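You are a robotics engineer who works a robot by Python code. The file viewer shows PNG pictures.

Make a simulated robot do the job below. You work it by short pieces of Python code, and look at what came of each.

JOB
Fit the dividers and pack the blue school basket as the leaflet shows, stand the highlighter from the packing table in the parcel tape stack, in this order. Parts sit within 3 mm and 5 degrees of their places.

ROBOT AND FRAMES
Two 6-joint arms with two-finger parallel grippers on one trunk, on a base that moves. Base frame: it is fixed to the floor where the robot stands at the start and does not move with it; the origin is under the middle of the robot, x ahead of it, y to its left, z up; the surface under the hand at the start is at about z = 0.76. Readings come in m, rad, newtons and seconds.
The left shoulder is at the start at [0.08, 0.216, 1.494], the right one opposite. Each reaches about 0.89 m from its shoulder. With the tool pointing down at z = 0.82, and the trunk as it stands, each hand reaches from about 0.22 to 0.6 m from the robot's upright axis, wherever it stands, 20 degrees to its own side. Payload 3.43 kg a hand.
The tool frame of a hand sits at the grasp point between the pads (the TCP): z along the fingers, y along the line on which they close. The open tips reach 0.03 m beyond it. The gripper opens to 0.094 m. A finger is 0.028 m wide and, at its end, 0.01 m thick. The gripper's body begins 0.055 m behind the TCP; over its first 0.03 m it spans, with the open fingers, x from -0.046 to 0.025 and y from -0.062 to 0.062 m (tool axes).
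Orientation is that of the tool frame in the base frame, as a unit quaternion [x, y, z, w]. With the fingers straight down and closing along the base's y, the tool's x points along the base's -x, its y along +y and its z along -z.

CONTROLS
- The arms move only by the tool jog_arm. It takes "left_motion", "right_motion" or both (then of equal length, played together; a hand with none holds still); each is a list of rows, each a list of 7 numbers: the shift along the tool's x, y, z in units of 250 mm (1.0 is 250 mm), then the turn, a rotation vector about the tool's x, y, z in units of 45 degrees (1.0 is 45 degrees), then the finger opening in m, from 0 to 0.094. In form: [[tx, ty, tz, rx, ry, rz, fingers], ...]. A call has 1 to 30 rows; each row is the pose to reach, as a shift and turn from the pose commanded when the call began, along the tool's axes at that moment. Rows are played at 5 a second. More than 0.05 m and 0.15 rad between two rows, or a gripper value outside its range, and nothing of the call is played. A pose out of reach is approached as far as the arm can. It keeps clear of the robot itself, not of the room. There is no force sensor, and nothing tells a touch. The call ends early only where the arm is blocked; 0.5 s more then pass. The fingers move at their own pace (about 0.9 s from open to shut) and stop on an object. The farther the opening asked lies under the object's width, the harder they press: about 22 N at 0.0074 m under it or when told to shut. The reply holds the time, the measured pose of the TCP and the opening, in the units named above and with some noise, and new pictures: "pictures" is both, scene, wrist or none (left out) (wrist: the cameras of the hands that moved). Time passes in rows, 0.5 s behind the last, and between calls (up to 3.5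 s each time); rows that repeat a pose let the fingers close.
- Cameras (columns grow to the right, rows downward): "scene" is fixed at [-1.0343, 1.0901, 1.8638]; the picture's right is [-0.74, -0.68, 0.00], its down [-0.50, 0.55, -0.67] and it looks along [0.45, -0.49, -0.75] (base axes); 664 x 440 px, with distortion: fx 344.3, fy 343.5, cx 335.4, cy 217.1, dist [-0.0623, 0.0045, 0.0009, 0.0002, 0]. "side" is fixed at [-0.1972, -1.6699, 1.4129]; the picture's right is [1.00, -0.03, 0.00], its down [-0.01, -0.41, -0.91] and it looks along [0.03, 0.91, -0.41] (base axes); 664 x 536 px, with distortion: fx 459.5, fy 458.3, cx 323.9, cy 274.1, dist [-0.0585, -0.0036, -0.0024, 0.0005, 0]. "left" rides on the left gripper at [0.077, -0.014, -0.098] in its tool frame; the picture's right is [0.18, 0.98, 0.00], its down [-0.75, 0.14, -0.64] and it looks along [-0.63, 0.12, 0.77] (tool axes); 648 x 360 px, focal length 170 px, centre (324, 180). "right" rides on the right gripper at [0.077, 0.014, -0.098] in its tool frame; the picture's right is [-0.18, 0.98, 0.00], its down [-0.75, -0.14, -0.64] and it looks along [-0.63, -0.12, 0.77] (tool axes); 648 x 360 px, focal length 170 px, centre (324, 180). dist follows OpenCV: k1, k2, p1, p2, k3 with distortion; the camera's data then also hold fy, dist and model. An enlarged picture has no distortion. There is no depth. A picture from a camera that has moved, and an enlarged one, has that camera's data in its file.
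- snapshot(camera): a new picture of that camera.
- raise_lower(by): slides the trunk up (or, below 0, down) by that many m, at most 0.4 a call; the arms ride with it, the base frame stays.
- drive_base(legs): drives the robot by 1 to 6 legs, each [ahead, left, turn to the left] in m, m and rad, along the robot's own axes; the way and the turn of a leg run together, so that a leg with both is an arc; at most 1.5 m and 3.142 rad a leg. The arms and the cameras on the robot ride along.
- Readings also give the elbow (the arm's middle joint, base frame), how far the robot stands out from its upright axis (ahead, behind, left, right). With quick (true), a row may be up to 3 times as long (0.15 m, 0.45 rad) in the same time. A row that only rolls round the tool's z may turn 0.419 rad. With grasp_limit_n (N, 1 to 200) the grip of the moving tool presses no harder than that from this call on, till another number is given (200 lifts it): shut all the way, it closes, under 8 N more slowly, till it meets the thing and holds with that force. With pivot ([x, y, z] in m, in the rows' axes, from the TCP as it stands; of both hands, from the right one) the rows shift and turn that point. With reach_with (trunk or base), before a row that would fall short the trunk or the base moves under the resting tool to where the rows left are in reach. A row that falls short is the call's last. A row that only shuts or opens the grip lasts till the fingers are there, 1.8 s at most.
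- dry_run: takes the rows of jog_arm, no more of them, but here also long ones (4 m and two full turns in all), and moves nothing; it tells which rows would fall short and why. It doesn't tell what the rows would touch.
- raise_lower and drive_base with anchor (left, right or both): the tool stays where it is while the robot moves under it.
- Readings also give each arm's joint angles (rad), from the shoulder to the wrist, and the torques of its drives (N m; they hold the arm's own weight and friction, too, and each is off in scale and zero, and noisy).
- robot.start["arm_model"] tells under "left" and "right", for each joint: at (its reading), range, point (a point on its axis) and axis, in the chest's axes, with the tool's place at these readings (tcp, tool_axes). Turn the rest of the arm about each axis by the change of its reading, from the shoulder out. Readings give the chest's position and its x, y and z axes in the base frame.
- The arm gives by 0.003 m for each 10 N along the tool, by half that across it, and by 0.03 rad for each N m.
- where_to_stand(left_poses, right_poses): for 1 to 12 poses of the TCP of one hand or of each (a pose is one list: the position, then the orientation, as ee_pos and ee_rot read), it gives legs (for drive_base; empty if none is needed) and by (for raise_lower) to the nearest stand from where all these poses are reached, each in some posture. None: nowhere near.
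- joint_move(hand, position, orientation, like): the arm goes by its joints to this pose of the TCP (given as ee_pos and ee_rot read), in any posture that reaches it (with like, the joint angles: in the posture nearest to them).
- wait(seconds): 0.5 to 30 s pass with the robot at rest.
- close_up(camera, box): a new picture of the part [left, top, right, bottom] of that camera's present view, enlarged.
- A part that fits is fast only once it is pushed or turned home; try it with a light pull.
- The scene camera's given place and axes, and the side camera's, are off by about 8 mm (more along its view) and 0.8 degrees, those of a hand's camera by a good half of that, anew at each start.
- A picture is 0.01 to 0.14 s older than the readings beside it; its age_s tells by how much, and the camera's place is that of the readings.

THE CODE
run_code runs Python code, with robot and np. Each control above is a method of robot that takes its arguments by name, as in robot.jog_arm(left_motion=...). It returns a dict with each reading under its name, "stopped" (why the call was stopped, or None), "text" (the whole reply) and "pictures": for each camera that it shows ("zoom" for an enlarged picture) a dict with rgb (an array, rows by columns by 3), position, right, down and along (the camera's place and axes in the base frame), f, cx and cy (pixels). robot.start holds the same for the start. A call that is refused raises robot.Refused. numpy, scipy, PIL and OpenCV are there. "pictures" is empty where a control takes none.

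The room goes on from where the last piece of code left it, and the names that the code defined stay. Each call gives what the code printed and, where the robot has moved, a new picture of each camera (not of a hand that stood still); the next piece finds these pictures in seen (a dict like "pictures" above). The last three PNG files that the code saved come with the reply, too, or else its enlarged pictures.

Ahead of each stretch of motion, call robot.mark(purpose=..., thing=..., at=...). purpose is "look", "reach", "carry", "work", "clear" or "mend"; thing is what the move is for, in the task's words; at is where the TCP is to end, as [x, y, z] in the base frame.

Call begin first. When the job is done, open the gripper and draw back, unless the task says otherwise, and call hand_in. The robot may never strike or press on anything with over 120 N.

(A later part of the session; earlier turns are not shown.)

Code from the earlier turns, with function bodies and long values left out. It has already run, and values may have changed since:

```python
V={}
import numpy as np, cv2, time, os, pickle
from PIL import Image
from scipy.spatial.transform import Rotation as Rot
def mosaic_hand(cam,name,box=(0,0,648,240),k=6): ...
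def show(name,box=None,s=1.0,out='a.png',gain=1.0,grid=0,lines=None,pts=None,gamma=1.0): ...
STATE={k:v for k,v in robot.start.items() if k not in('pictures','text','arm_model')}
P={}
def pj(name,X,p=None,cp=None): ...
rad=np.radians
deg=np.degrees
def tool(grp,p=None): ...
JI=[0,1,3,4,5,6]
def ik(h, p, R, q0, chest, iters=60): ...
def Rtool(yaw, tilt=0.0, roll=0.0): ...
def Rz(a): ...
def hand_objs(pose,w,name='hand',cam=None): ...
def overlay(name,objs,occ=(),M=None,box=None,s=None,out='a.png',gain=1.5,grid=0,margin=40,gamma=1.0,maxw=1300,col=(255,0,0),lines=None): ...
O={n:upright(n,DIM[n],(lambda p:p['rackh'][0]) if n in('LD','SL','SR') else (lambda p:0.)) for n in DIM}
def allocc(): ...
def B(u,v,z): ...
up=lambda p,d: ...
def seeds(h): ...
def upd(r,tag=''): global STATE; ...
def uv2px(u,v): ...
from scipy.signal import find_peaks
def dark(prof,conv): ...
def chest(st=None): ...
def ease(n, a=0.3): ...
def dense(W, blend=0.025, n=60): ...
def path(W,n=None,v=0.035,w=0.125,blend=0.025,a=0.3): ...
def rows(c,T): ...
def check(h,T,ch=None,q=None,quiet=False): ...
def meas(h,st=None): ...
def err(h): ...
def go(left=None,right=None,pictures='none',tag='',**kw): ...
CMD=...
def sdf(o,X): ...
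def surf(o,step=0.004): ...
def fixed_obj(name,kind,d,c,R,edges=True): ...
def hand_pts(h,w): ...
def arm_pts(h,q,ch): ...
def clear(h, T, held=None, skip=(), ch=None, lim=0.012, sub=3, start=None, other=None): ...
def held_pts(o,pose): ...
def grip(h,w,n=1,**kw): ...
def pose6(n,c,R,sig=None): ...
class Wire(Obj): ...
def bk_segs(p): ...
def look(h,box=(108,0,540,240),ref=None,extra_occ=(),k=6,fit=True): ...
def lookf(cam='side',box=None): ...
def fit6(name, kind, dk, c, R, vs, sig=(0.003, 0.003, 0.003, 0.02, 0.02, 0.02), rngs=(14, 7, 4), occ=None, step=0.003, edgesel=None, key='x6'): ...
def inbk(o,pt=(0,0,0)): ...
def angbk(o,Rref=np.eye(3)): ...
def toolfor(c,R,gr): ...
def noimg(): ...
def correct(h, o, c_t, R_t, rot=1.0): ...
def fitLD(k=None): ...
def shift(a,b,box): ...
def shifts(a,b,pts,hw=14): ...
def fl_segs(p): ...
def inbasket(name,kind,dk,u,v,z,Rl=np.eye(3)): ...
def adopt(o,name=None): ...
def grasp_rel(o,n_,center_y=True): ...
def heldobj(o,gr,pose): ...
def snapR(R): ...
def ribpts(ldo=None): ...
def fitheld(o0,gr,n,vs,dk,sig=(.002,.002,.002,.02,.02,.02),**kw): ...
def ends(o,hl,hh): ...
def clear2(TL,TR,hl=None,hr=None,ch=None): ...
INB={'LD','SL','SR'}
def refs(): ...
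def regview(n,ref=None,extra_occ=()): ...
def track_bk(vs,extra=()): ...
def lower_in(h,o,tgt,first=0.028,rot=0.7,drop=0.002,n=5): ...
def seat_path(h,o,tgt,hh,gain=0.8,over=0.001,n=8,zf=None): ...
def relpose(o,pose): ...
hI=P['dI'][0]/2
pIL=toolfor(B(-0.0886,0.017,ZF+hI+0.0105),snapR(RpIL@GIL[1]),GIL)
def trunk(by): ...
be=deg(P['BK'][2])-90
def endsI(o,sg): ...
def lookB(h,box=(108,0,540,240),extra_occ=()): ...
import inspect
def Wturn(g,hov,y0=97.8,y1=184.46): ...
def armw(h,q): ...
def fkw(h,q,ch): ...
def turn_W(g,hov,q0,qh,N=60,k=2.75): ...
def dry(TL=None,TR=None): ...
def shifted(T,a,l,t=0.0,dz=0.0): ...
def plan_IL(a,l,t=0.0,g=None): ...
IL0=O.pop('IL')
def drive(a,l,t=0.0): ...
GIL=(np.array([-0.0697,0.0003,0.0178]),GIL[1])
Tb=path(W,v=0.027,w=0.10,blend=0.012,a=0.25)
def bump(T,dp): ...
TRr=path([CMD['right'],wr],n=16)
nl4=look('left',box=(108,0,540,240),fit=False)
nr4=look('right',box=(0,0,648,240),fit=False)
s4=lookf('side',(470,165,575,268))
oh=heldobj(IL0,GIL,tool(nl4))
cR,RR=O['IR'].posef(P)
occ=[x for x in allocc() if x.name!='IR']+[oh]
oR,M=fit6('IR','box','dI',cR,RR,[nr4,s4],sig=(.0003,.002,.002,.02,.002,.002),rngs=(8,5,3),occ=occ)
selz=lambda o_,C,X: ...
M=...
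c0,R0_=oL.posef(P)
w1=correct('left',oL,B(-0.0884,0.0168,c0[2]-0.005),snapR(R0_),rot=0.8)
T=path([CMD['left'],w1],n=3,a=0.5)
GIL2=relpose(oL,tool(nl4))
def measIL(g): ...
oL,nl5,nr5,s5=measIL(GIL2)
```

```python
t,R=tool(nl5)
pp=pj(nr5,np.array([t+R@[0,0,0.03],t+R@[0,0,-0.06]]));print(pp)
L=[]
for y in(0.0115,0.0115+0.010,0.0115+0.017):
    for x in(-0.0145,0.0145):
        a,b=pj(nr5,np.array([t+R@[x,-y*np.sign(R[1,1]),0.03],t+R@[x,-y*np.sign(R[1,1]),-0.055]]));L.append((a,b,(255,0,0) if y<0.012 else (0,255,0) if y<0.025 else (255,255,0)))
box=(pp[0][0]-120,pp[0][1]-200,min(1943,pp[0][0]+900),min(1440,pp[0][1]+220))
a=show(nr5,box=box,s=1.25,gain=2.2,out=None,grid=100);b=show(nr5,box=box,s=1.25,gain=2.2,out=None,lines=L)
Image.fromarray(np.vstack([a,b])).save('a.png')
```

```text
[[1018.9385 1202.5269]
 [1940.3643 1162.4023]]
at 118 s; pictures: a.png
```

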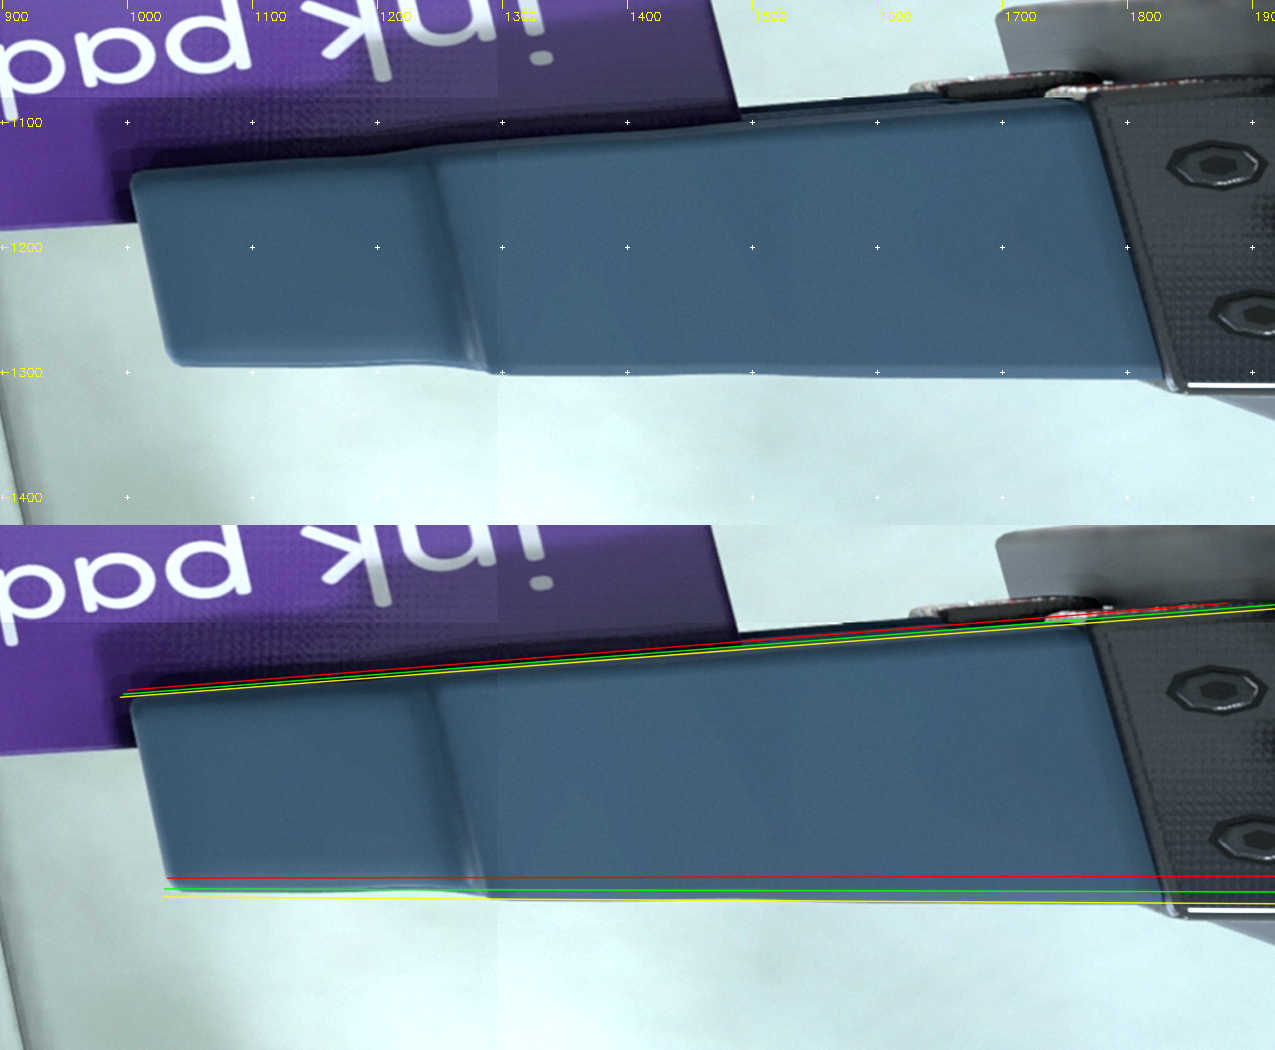

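```python
c0,R0_=oL.posef(P);GIL3=relpose(oL,tool(nl5))
w1=correct('left',oL,B(-0.0878,0.0166,c0[2]-0.075),snapR(R0_),rot=0.4)
print('move',((w1[0]-CMD['left'][0])*1000).round(1),(Rot.from_matrix(w1[1]@CMD['left'][1].T).as_rotvec()*1000).round(1))
T=path([CMD['left'],w1],n=11,a=0.5);print(dry(T))
go(left=T,tag='IL lower')
oL,nl6,nr6,s6=measIL(GIL3)
t,R=tool(nl6);print('finger bottom',[(t+R@[-0.014,0,z])[2].round(4) for z in(0.03,-0.02)],'IR top',O['IR'].posef(P)[0][2]+hI)
show(nr6,box=(700,300,1944,1100),gain=2.0,out='b.png')
```

```text
move [ -0.6   0.  -75. ] [ 6.2 -0.3  1.9]
every row is in reach
left t 120.7 pos [0.6592, 0.0832, 0.9041] err [ 1.7 -2.  -0.9] [-2.   7.2  2.2] w 0.0231 chest z 1.3867
>> left joints allow a turn about the tool's z of: [4.887, -1.047]
L83 cam-vs-ee [ 0.4 -1.3 -0.6] [ 1.5 -2.2 -0.6]
R84 cam-vs-ee [-0.5  0.4 -0.2] [2.  0.4 2.3]
R84 pts 330 med px 0.77 vw [-1.6 -0.1  0.1 -1.3  0.1 -3.5] tool-cmd [ 0.   0.  -1.6] [-0.8 -2.7 -7.1]
L83 pts 134 med px 0.47 vw [-1.   0.3 -0.9  2.2  1.   0.6] tool-cmd [ 0.9 -2.3 -2.1] [1.  7.2 2.5]
IL [('L83', 41, 0.79), ('R84', 23, 0.48), ('S85', 40, 0.53)] shift [ -0.5  -1.1  -0.8   6.   -7.  -13. ] sd [0.1 0.3 0.2 1.5 4.6 5.1]
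  in tool [-67.6   0.4  16.5] was [-68.    1.4  15.8] centre uvz [-88.1  16.6  75.3] ang [ 0.7  -0.36 -0.09]
  bottom [-87.8 -23.3  12.6] top [-88.5 -24.8 137. ]
  bottom [-87.6  58.   13.6] top [-88.4  56.5 138. ]
finger bottom [np.float64(0.8885), np.float64(0.8891)] IR top 0.8871504965954521
at 121 s; pictures: scene, left, side, a.png, c.png, b.png
```

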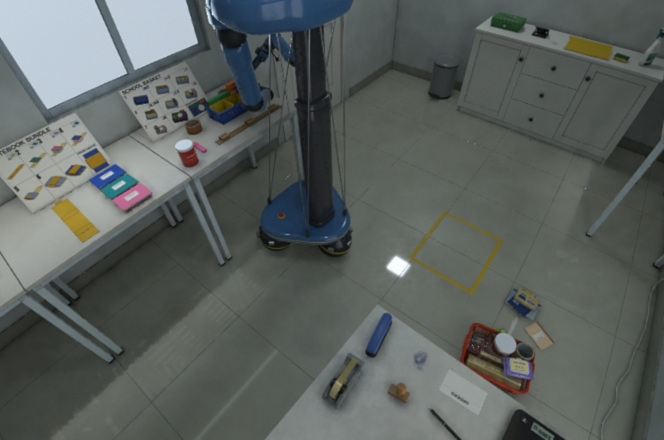

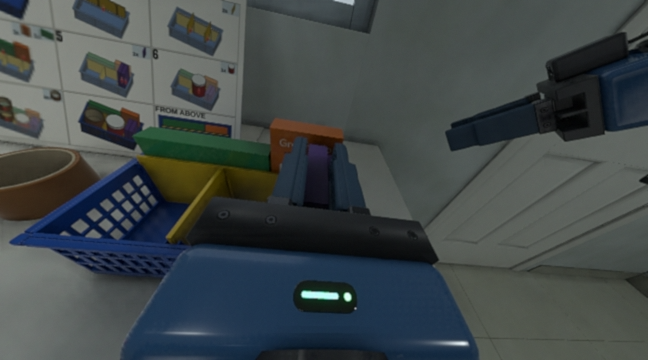

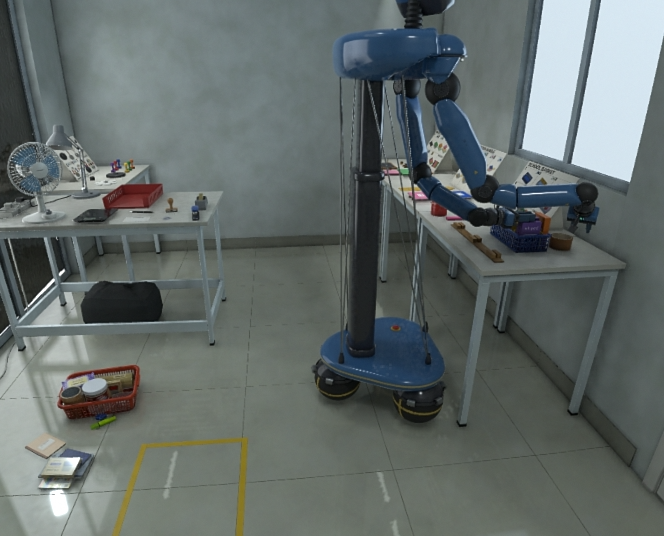

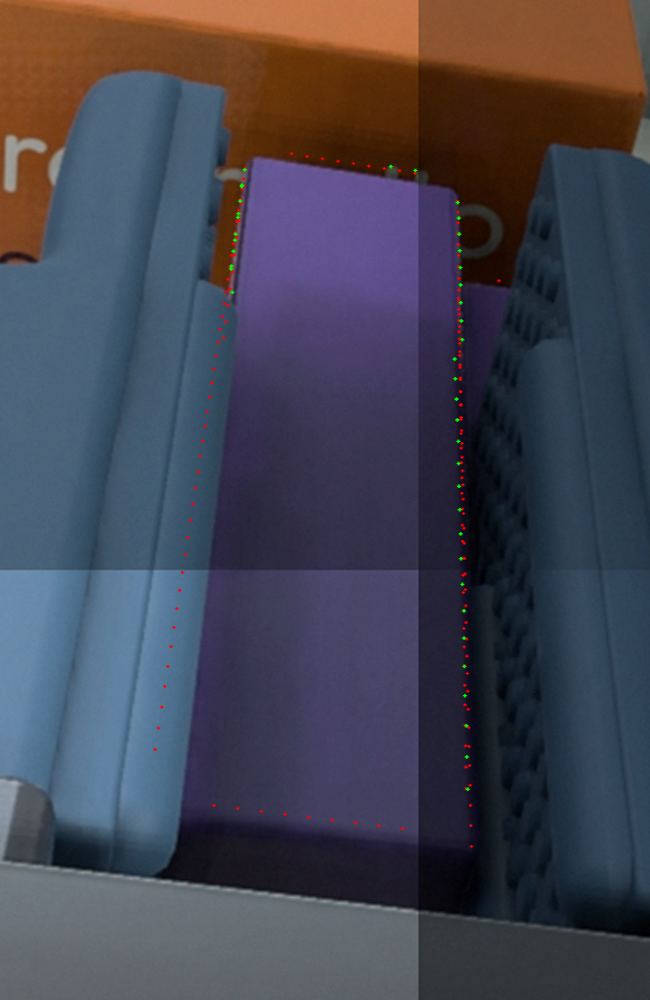

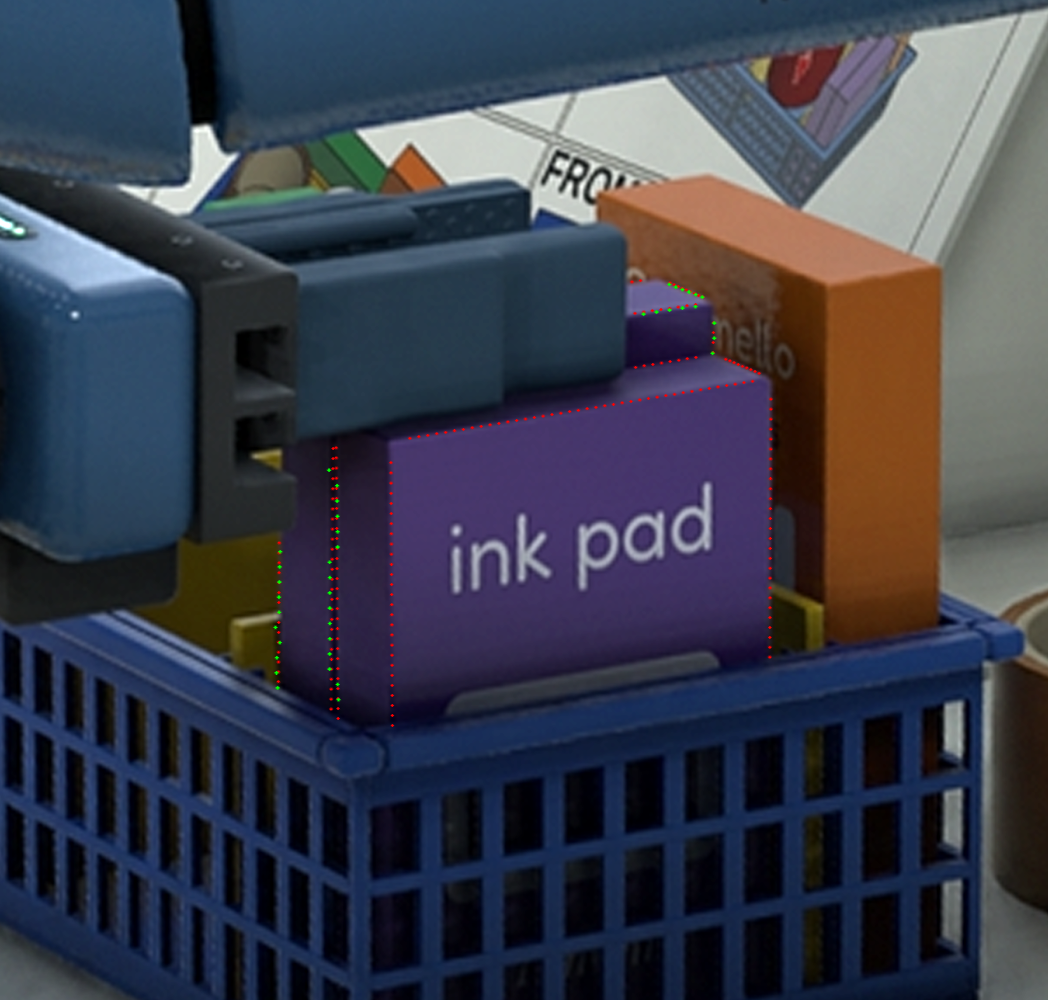

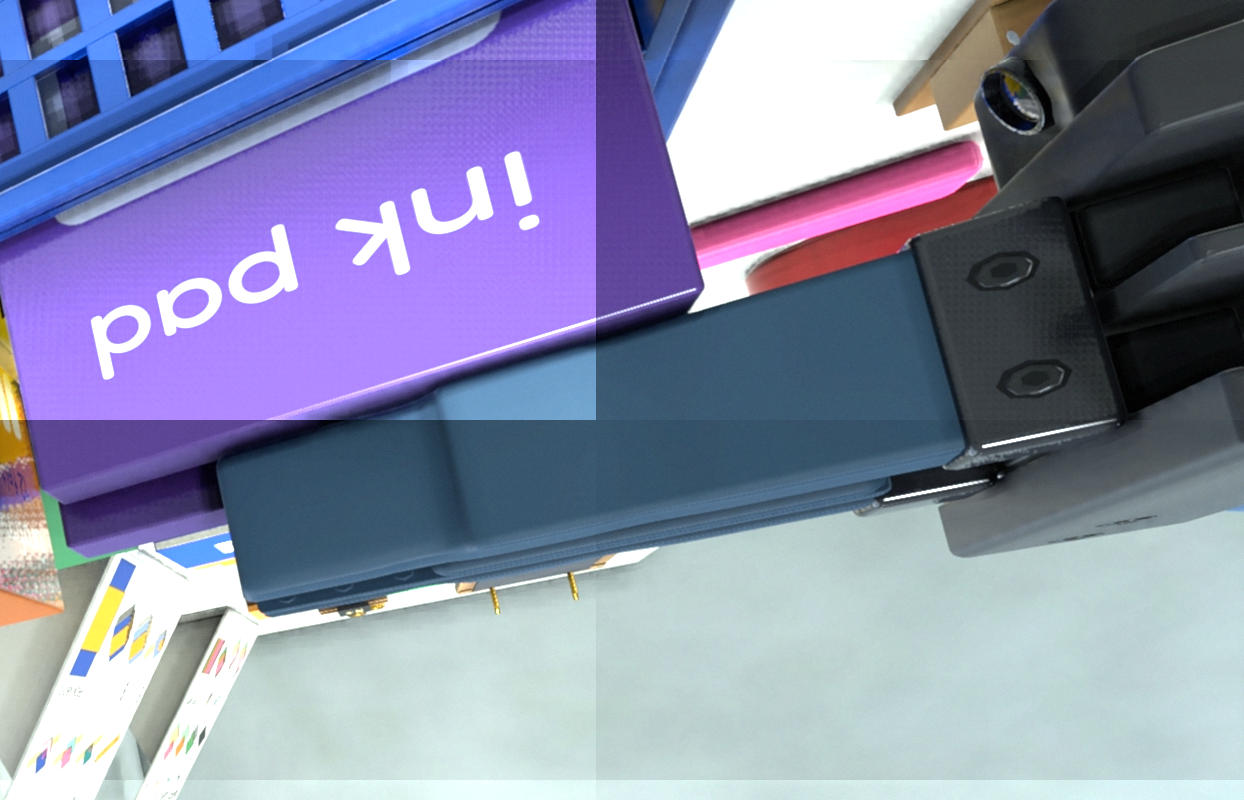

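```python
robot.mark(purpose='clear',thing='second ink pad',at=[float(x) for x in CMD['left'][0]])
grip('left',0.031)
nl7=look('left',box=(108,0,540,240),fit=False);nr7=look('right',box=(324,0,648,240),fit=False);s7=lookf('side',(490,190,565,260))
o2=inbasket('IL','box','dI',-0.0882,0.0166,0.0025+hI,Rz(P['BK'][2]).T@snapR(R0_))
for n_,f in((nl7,'a.png'),(nr7,'b.png'),(s7,'c.png')): overlay(n_,[O['IR'],o2],occ=allocc()+[o2],out=f,gain=1.5,margin=80)
```

```text
left t 121.4 pos [0.6594, 0.083, 0.9039] err [ 1.9 -2.2 -1.1] [5.4 1.9 3.5] w 0.0314 chest z 1.3867
>> left joints allow a turn about the tool's z of: [4.887, -1.047]
L86 cam-vs-ee [ 0.7 -0.1 -0.7] [-0.8 -0.5 -0.8]
R87 cam-vs-ee [-0.5  0.4 -0.3] [2.1 0.4 2.3]
at 122 s; pictures: scene, left, side, a.png, b.png, c.png
```

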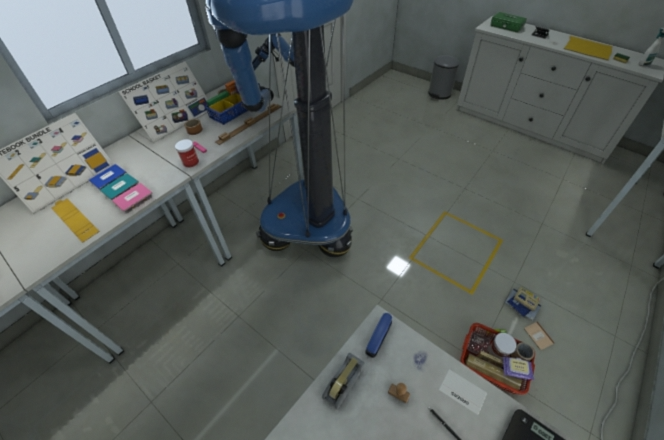

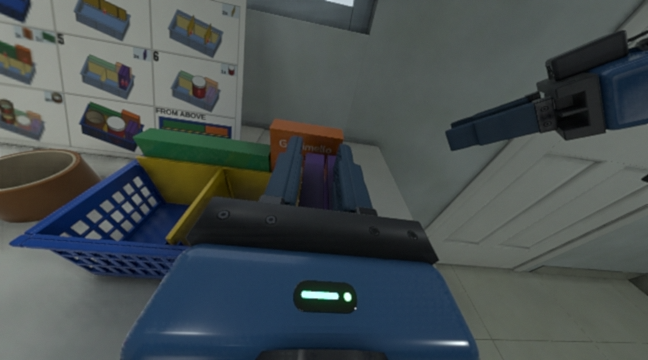

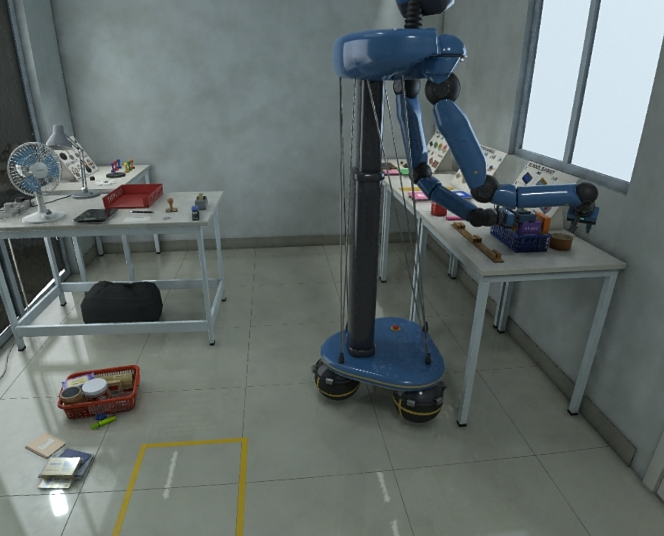

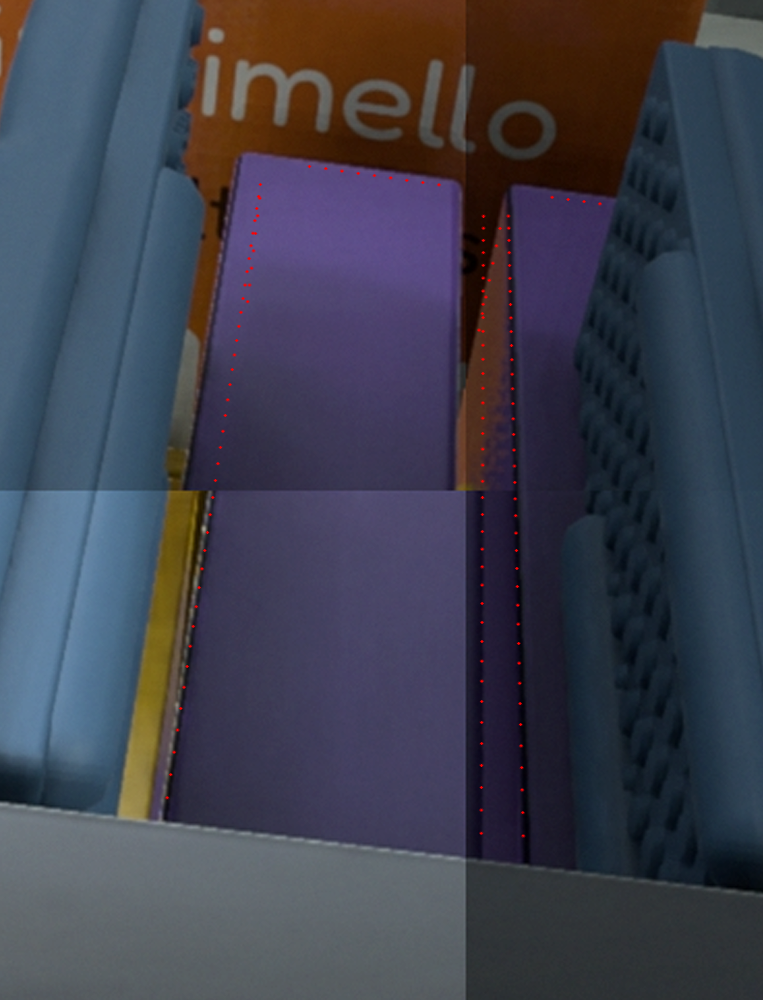

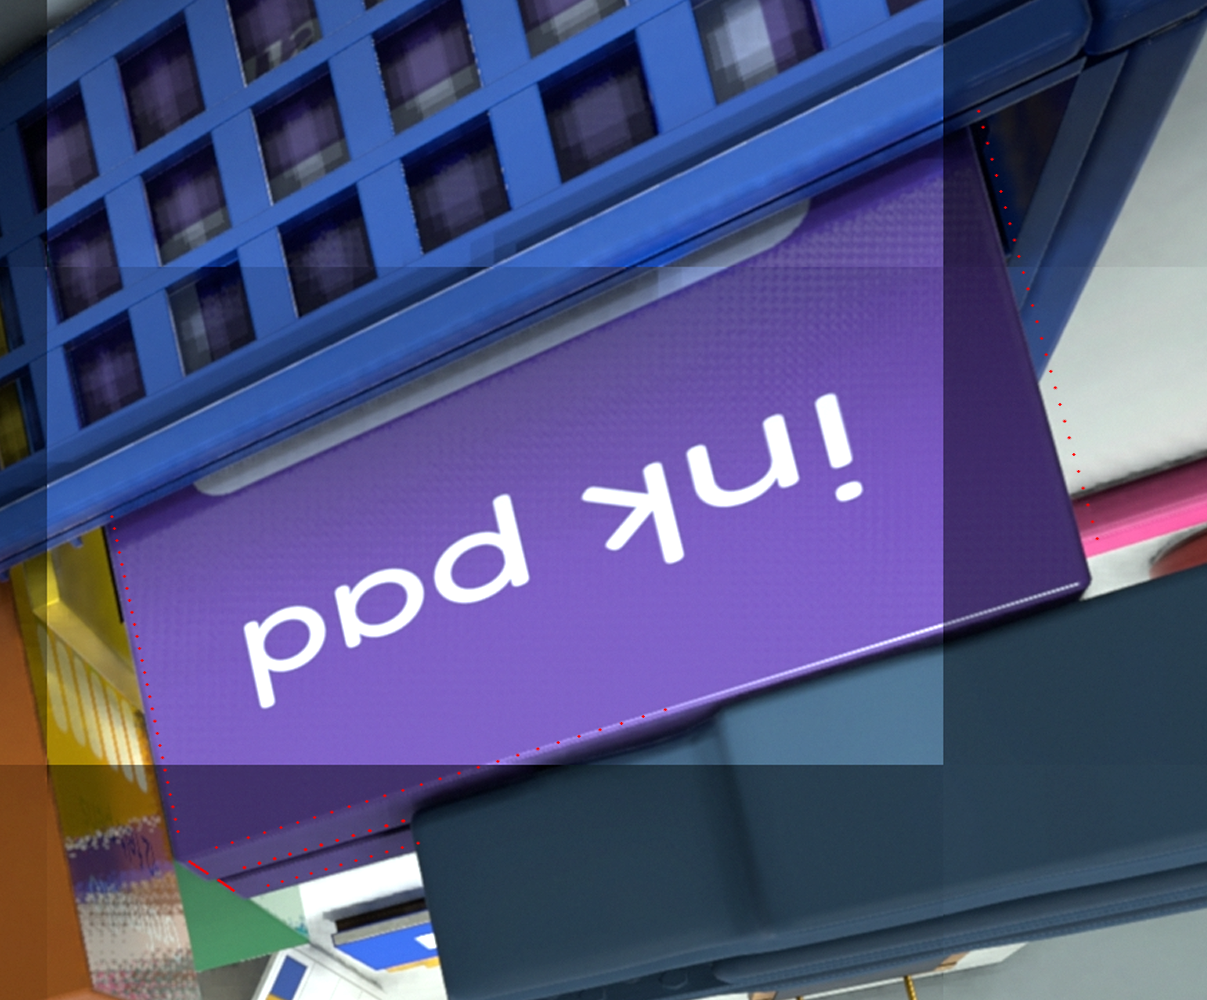

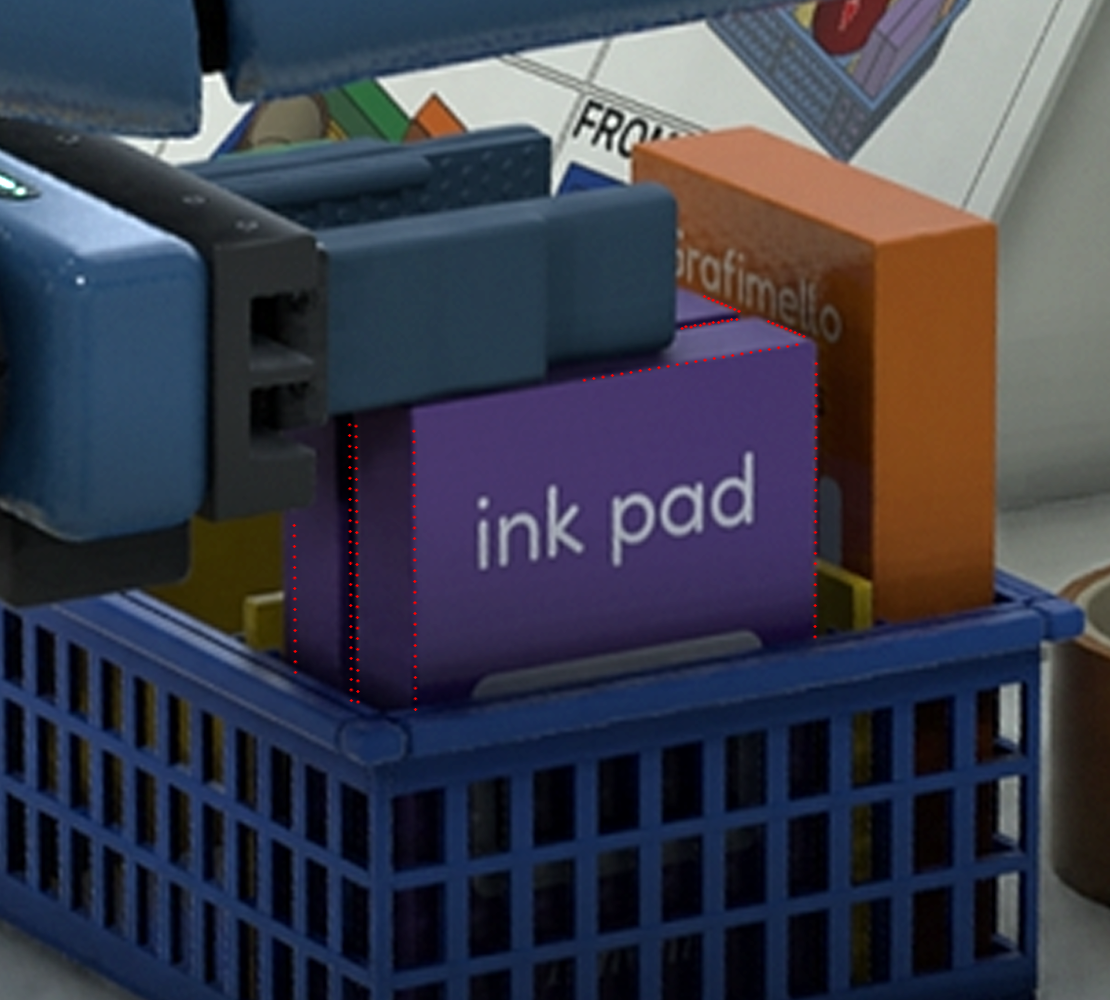

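```python
P['vw_'+nl7][:]=0
regview(nl7,ref=refs()+[O['NB'],O['PB'],O['IR'],O['LD']],extra_occ=[o2])
c2,R2=o2.posef(P)
oL,M=fit6('IL','box','dI',c2+Rz(P['BK'][2])@[0.0018,0,0],R2,[nl7,s7],sig=(.0002,.002,.002,.02,.001,.001),rngs=(8,5,3),occ=allocc()+hand_objs(tool(nl7),0.0314,cam='left')[:6],step=0.002);print(inbk(oL).round(1));endsI(oL,-1)
overlay(nl7,[O['IR'],oL,O['SR']],occ=allocc()+[oL],M=[m for m in M if m[0]==nl7],out='a.png',gain=2.0,margin=60)
z=robot.close_up(camera='left',box=[290,140,350,215])['pictures']['zoom'];Image.fromarray(np.clip(z['rgb']*1.5,0,255).astype(np.uint8)).save('b.png')
```

```text
L86 pts 208 med px 0.58 vw [-0.2  0.1 -1.   2.   1.4 -0.7] tool-cmd [ 2.  -2.1 -2.4] [7.  3.  2.4]
IL [('L86', 79, 0.47), ('S88', 45, 0.19)] shift [ -0.3   0.1   1.5 -13.9   0.2  -0.2] sd [0.1 0.1 0.1 1.4 1.  1. ]
[-86.5  18.1  65. ]
  bottom [-85.9 -22.6   2.8] top [-86.  -22.6 127.2]
  bottom [-87.1  58.7   2.8] top [-87.1  58.7 127.2]
at 122 s; pictures: a.png, b.png
```

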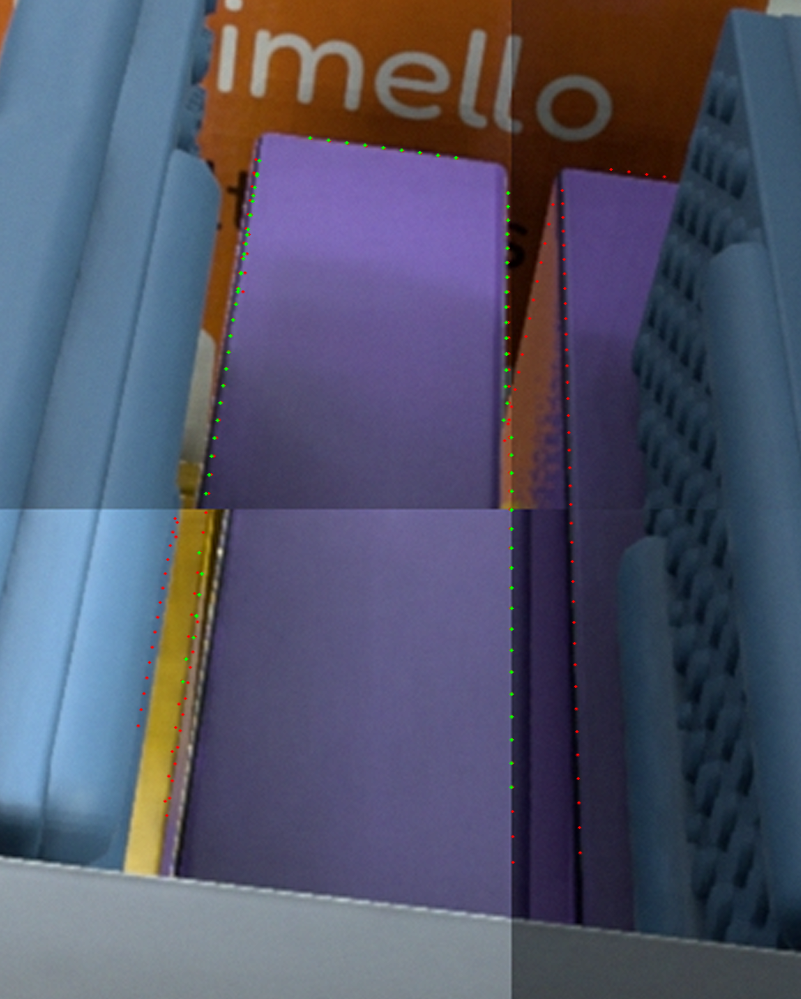

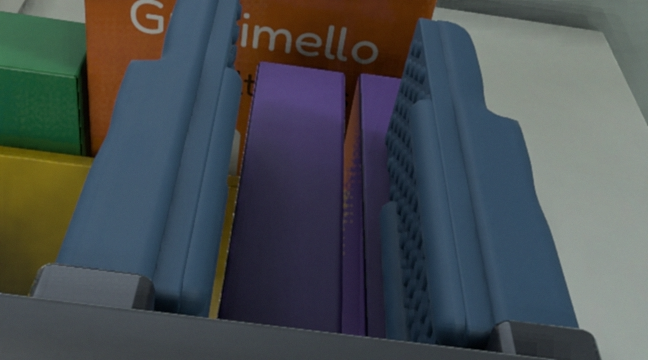

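```python
def zoomv(cam,box,grp,name):
    z=robot.close_up(camera=cam,box=list(box))['pictures']['zoom']
    v={a:(np.array(x,float) if a in('position','right','down','along') else x) for a,x in z.items()}
    v['cam']=cam;v['state']=dict(STATE);v['grp']=grp;V[name]=v;return name
# a seamless tile of the same grid family (same optical axis)
mosaic_hand('left','L86b',(270,150,378,210),6);V['L86b']['grp']=nl7
def ortho(name,u0,u1,v0,v1,z,s=10,gain=1.6):
    us=np.arange(u0,u1,-1/s);vs=np.arange(v0,v1,1/s);U,Vv=np.meshgrid(us,vs)
    e0=B(0,0,z);eu=B(0.001,0,z)-e0;ev=B(0,0.001,z)-e0
    q=pj(name,e0+U.reshape(-1,1)*eu+Vv.reshape(-1,1)*ev).astype(np.float32)-0.5
    im=cv2.remap(V[name]['rgb'],q[:,0].reshape(U.shape),q[:,1].reshape(U.shape),cv2.INTER_CUBIC)
    return np.clip(im*float(gain),0,255).astype(np.uint8),us,vs
def ticks(im,us,vs,step=10):
    im=im.copy()
    for u in range(int(np.ceil(us.min()/step))*step,int(us.max())+1,step):
        x=int(np.argmin(abs(us-u)));cv2.line(im,(x,0),(x,10),(255,255,0),1);cv2.putText(im,str(u),(x+2,22),0,0.4,(255,255,0),1)
    for v in range(int(np.ceil(vs.min()/step))*step,int(vs.max())+1,step):
        y=int(np.argmin(abs(vs-v)));cv2.line(im,(0,y),(10,y),(255,255,0),1);cv2.putText(im,str(v),(12,y+4),0,0.4,(255,255,0),1)
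    return im
im,us,vs=ortho('L86b',-68,-112,-30,55,0.8868,s=12,gain=2.0);Image.fromarray(ticks(im,us,vs,5)).save('a.png')
for v in(-21,-15,0,20,40):
    y=int(np.argmin(abs(vs-v)));pr=im[y-6:y+6].astype(float).mean(0);g=np.linalg.norm(np.gradient(cv2.GaussianBlur(pr,(1,5),1),axis=0),axis=1)
    pk,_=find_peaks(g,height=3,distance=5);print(v,[(round(float(us[i]),1),int(g[i])) for i in pk])
```

```text
-21 [(-69.6, 10), (-70.1, 5), (-71.6, 14), (-73.2, 3), (-76.6, 18), (-77.2, 29), (-95.7, 11), (-96.6, 24), (-99.3, 28), (-99.7, 20), (-100.2, 29), (-100.7, 3), (-109.2, 12), (-110.2, 9), (-110.7, 5), (-111.3, 6)]
-15 [(-69.4, 10), (-69.8, 15), (-70.3, 3), (-70.8, 3), (-73.7, 17), (-74.4, 6), (-75.2, 19), (-75.9, 15), (-76.6, 27), (-77.2, 31), (-95.8, 12), (-96.6, 39), (-98.7, 28), (-99.7, 13), (-100.2, 32), (-100.7, 4), (-107.9, 14), (-109.2, 3), (-110.0, 4), (-111.7, 5)]
0 [(-69.7, 9), (-70.1, 15), (-70.7, 3), (-74.4, 21), (-76.6, 22), (-77.2, 25), (-77.7, 3), (-95.7, 13), (-96.6, 24), (-97.0, 32), (-98.7, 5), (-99.4, 8), (-99.8, 19), (-100.2, 26), (-100.8, 5), (-105.0, 10), (-105.5, 6), (-105.9, 7), (-107.1, 4), (-107.5, 3), (-107.9, 4), (-108.6, 12), (-109.2, 15), (-109.7, 11), (-110.3, 13)]
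20 [(-70.2, 18), (-74.7, 17), (-77.0, 38), (-95.9, 10), (-96.5, 27), (-96.9, 10), (-98.4, 4), (-99.2, 3), (-99.9, 17), (-100.3, 17), (-101.0, 7), (-104.8, 5), (-105.2, 3), (-106.7, 7), (-108.9, 5), (-109.5, 7), (-110.1, 10), (-110.7, 16), (-111.7, 3)]
40 [(-70.5, 19), (-73.9, 3), (-74.8, 4), (-75.4, 21), (-76.9, 47), (-95.8, 10), (-96.5, 19), (-100.2, 28), (-100.6, 26), (-101.2, 3), (-103.5, 7), (-104.3, 3), (-106.7, 13), (-107.2, 8), (-107.8, 14), (-109.1, 5), (-110.4, 10), (-111.1, 21)]
at 122 s; pictures: a.png
```

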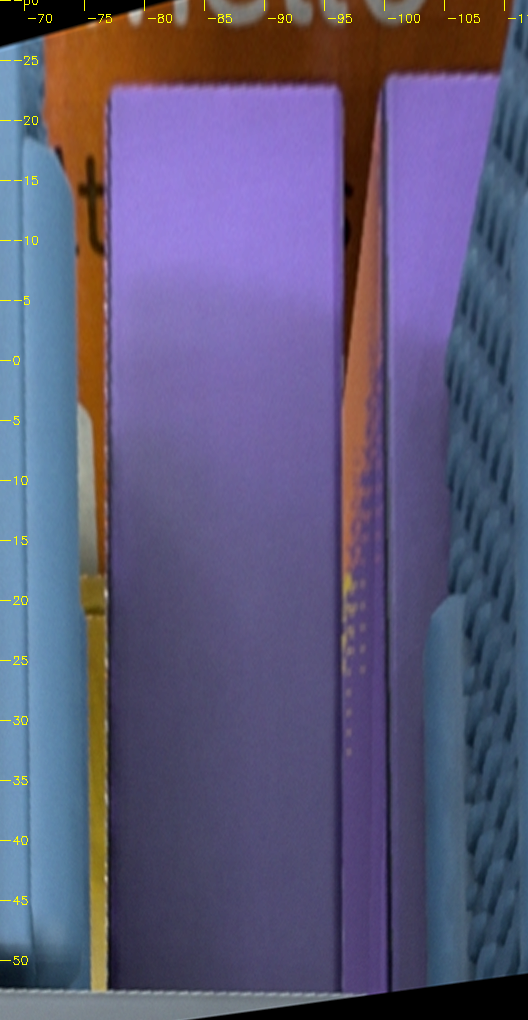

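```python
O['IL']=inbasket('IL','box','dI',-0.0867,0.0177,0.0025+hI,Rz(P['BK'][2]).T@snapR(R0_));INB.add('IL')
print(P['dNB'],P['dPB'],inbk(O['NB']),inbk(O['PB']),O['SR'].dimf(P),inbk(O['SR']),inbk(O['SL']),inbk(O['LD']))
mosaic_hand('left','tmp',(0,15,270,165),6);show('tmp',out='a.png',gain=1.4,s=0.8)
show(nl4,box=(0,500,900,1150),s=1.5,out='b.png',gain=1.4)
```

```text
[0.1475 0.0259 0.1043] [0.0813 0.0255 0.1394] [ 41.5    -48.5     54.6392] [-75.4 -50.5  72.2] [0.0942 0.0035 0.0801] [-73.8282  16.7     42.5   ] [23.8 16.7 42.5] [ -0.  -33.2  42.5]
at 122 s; pictures: a.png, b.png
```

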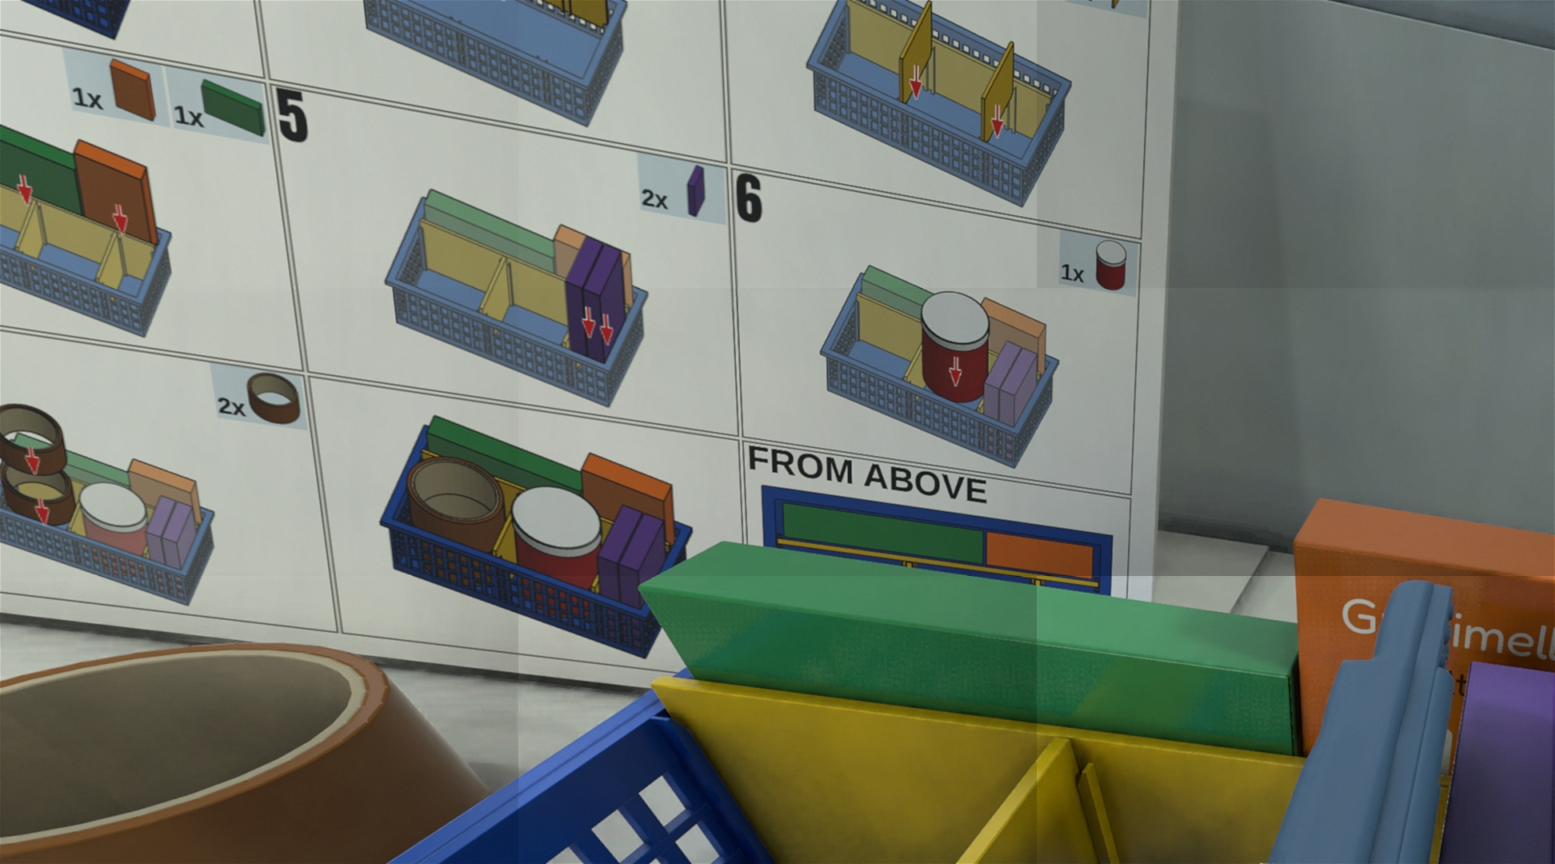

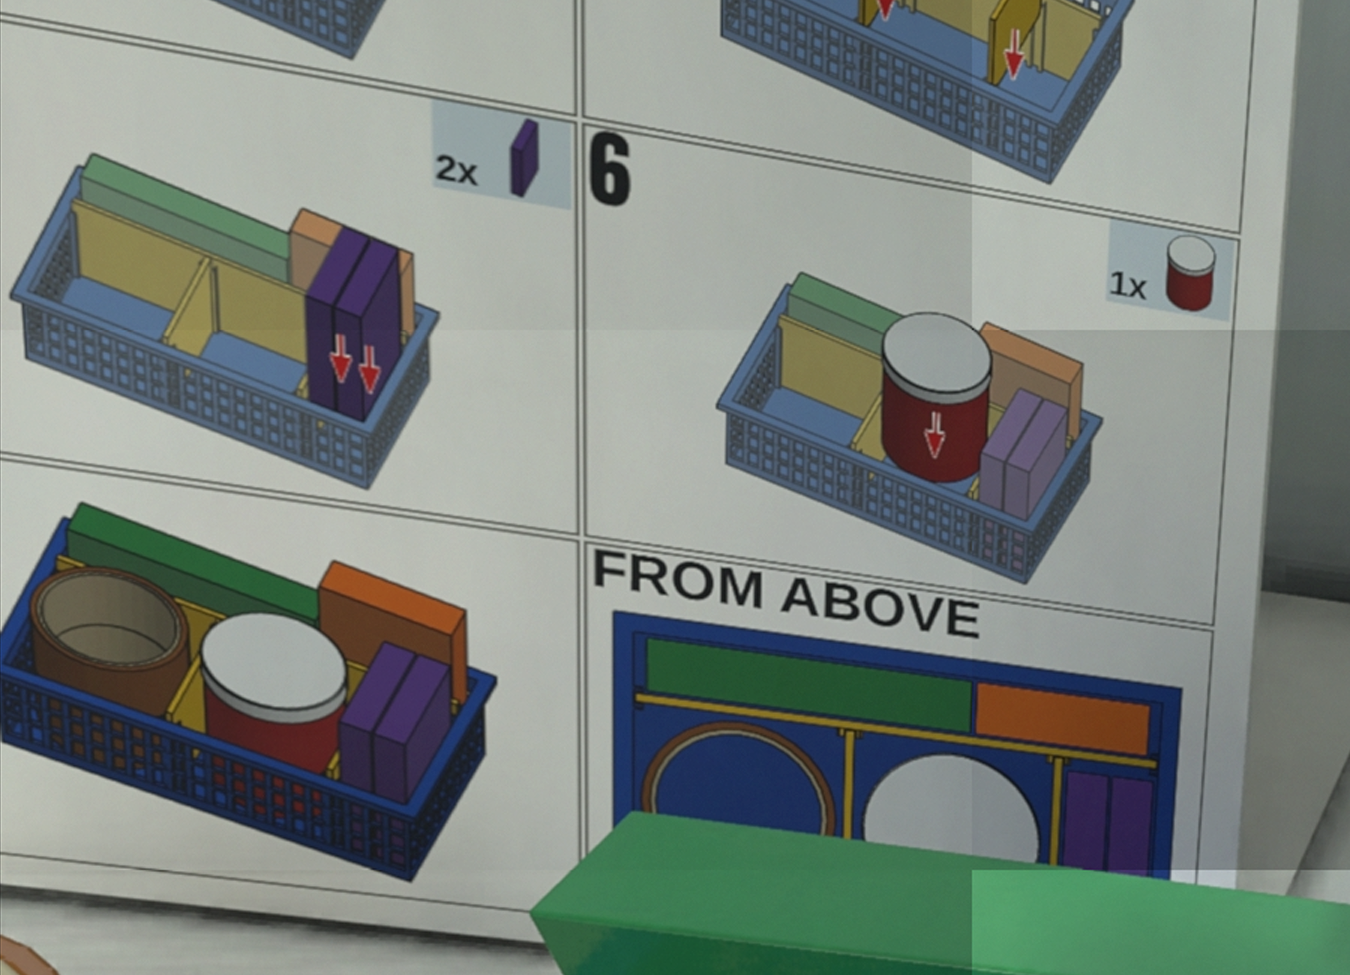

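```python
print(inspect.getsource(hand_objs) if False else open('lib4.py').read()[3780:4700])
ch=chest();print(ch)
def probe(h,p,R,ch,q0=None):
    q0=rad(np.array([0,0,0,100,0,-95,0.])) if q0 is None else q0
    q,e,m=ik(h,np.array(p,float),R,q0,ch);return deg(q[JI]).round(0).astype(int).tolist(),round(e,4),round(m,2)
for nm,c in(('S2',(0.1313,0.1369)),('S1',(0.2025,0.25))):
  for z in(1.387,1.43,1.47):
    cc=(c[0],c[1],z,0.0835);print(nm,z)
    for t,h,p,R in(('jar pick','left',(0.449,0.603,0.888),Rtool(0)),('jar lift','left',(0.52,0.40,0.975),Rtool(-20)),('jar hov','left',B(-0.0253,0.0169,0.98),Rtool(be-50)),('jar set','left',B(-0.0253,0.0169,0.89),Rtool(be-50)),
        ('TL pick','left',(0.69,0.433,0.818),Rtool(0)),('TL hov','left',B(0.074,0.0169,0.91),Rtool(0)),('TL set','left',B(0.074,0.0169,0.82),Rtool(0)),
        ('TR pick','right',(0.843,0.108,0.818),Rtool(0)),('TR hi','right',(0.76,0.2,0.94),Rtool(0)),('TR set','right',B(0.074,0.0169,0.868),Rtool(0))):
        print('   ',t,probe(h,p,R,cc))
```

```text
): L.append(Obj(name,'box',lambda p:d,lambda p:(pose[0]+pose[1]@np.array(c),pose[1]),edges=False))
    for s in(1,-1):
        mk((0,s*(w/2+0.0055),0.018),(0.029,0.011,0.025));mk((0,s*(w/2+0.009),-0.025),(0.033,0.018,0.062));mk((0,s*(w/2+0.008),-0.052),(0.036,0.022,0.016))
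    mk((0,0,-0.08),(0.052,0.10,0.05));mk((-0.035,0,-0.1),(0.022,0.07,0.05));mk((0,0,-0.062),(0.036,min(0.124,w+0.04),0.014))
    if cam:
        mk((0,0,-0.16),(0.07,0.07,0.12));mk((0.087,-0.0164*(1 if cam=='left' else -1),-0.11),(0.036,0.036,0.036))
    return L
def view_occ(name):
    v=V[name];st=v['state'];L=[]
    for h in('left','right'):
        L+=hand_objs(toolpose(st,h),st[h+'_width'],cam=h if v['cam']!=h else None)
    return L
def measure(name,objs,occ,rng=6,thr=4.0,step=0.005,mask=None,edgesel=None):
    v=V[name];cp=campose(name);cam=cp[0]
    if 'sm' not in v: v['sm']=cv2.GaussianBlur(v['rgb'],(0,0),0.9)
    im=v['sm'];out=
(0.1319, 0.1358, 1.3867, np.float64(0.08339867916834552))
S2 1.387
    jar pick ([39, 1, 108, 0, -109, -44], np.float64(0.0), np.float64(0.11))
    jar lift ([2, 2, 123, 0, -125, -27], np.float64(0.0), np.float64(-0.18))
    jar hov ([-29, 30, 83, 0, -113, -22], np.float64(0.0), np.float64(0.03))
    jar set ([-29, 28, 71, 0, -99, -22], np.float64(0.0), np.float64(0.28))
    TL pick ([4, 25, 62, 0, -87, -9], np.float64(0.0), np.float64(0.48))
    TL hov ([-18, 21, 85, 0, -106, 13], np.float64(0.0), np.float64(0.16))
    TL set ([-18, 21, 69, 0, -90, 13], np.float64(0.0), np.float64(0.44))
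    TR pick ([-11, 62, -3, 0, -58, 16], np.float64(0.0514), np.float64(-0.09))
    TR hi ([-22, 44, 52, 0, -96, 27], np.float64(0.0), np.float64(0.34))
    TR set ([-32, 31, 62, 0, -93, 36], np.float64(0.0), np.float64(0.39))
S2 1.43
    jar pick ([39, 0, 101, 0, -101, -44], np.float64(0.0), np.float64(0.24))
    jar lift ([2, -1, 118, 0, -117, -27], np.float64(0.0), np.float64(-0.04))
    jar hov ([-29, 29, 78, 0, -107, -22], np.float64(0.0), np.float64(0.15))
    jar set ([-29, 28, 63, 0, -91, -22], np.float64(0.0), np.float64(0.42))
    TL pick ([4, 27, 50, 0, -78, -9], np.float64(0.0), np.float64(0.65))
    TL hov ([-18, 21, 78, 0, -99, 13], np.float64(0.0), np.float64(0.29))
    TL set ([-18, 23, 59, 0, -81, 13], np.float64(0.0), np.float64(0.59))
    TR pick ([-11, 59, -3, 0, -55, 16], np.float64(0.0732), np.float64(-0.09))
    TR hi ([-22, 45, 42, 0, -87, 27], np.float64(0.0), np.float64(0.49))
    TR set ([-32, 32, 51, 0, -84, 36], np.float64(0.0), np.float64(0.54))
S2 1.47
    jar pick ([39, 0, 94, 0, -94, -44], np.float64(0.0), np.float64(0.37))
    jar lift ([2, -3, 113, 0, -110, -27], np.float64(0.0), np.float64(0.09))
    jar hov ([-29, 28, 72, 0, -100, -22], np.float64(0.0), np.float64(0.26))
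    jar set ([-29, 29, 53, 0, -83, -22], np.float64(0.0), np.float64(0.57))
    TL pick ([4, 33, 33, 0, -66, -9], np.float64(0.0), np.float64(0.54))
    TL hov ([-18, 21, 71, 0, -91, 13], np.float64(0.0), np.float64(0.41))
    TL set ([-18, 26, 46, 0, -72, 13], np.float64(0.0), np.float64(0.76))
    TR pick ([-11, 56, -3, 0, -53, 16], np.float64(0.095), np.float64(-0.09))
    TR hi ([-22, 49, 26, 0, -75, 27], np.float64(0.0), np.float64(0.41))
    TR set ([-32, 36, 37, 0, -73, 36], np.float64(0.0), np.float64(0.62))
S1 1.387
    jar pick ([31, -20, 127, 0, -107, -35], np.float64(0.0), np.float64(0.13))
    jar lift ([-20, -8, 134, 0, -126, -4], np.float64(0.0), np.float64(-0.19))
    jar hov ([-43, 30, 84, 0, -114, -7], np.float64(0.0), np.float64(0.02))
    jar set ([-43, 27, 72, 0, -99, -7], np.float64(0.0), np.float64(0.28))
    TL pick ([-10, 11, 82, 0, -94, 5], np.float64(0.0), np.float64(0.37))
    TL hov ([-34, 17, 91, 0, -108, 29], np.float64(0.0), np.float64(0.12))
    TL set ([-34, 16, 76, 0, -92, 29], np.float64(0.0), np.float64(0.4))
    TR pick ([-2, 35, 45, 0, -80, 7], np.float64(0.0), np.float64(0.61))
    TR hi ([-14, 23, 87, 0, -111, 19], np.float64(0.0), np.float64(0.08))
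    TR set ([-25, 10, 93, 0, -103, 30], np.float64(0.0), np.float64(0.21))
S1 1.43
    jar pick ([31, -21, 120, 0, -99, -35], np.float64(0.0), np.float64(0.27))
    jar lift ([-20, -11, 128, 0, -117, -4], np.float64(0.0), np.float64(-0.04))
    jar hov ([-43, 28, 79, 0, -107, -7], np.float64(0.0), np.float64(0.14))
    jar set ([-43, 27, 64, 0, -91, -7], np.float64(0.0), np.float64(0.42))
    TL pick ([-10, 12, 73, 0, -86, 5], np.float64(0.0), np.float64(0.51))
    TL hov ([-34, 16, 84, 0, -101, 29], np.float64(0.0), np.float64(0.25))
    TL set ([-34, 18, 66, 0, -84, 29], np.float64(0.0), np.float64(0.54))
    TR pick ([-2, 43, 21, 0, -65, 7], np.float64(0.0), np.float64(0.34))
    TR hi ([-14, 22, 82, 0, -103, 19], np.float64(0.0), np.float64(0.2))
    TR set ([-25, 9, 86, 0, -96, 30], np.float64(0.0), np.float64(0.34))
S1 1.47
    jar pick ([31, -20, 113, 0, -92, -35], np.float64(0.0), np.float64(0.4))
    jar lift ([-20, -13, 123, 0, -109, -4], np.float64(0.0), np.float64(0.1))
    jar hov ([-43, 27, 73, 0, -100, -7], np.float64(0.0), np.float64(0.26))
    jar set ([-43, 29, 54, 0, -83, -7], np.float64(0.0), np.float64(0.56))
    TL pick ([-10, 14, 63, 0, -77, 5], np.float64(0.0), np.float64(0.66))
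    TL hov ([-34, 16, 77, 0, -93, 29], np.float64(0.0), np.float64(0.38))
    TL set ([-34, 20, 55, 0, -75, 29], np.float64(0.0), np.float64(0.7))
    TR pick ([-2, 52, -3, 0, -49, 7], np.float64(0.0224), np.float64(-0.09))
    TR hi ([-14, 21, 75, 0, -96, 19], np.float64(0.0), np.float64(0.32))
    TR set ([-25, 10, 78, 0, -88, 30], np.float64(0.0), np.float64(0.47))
at 122 s; pictures: none, as the robot has not moved
```

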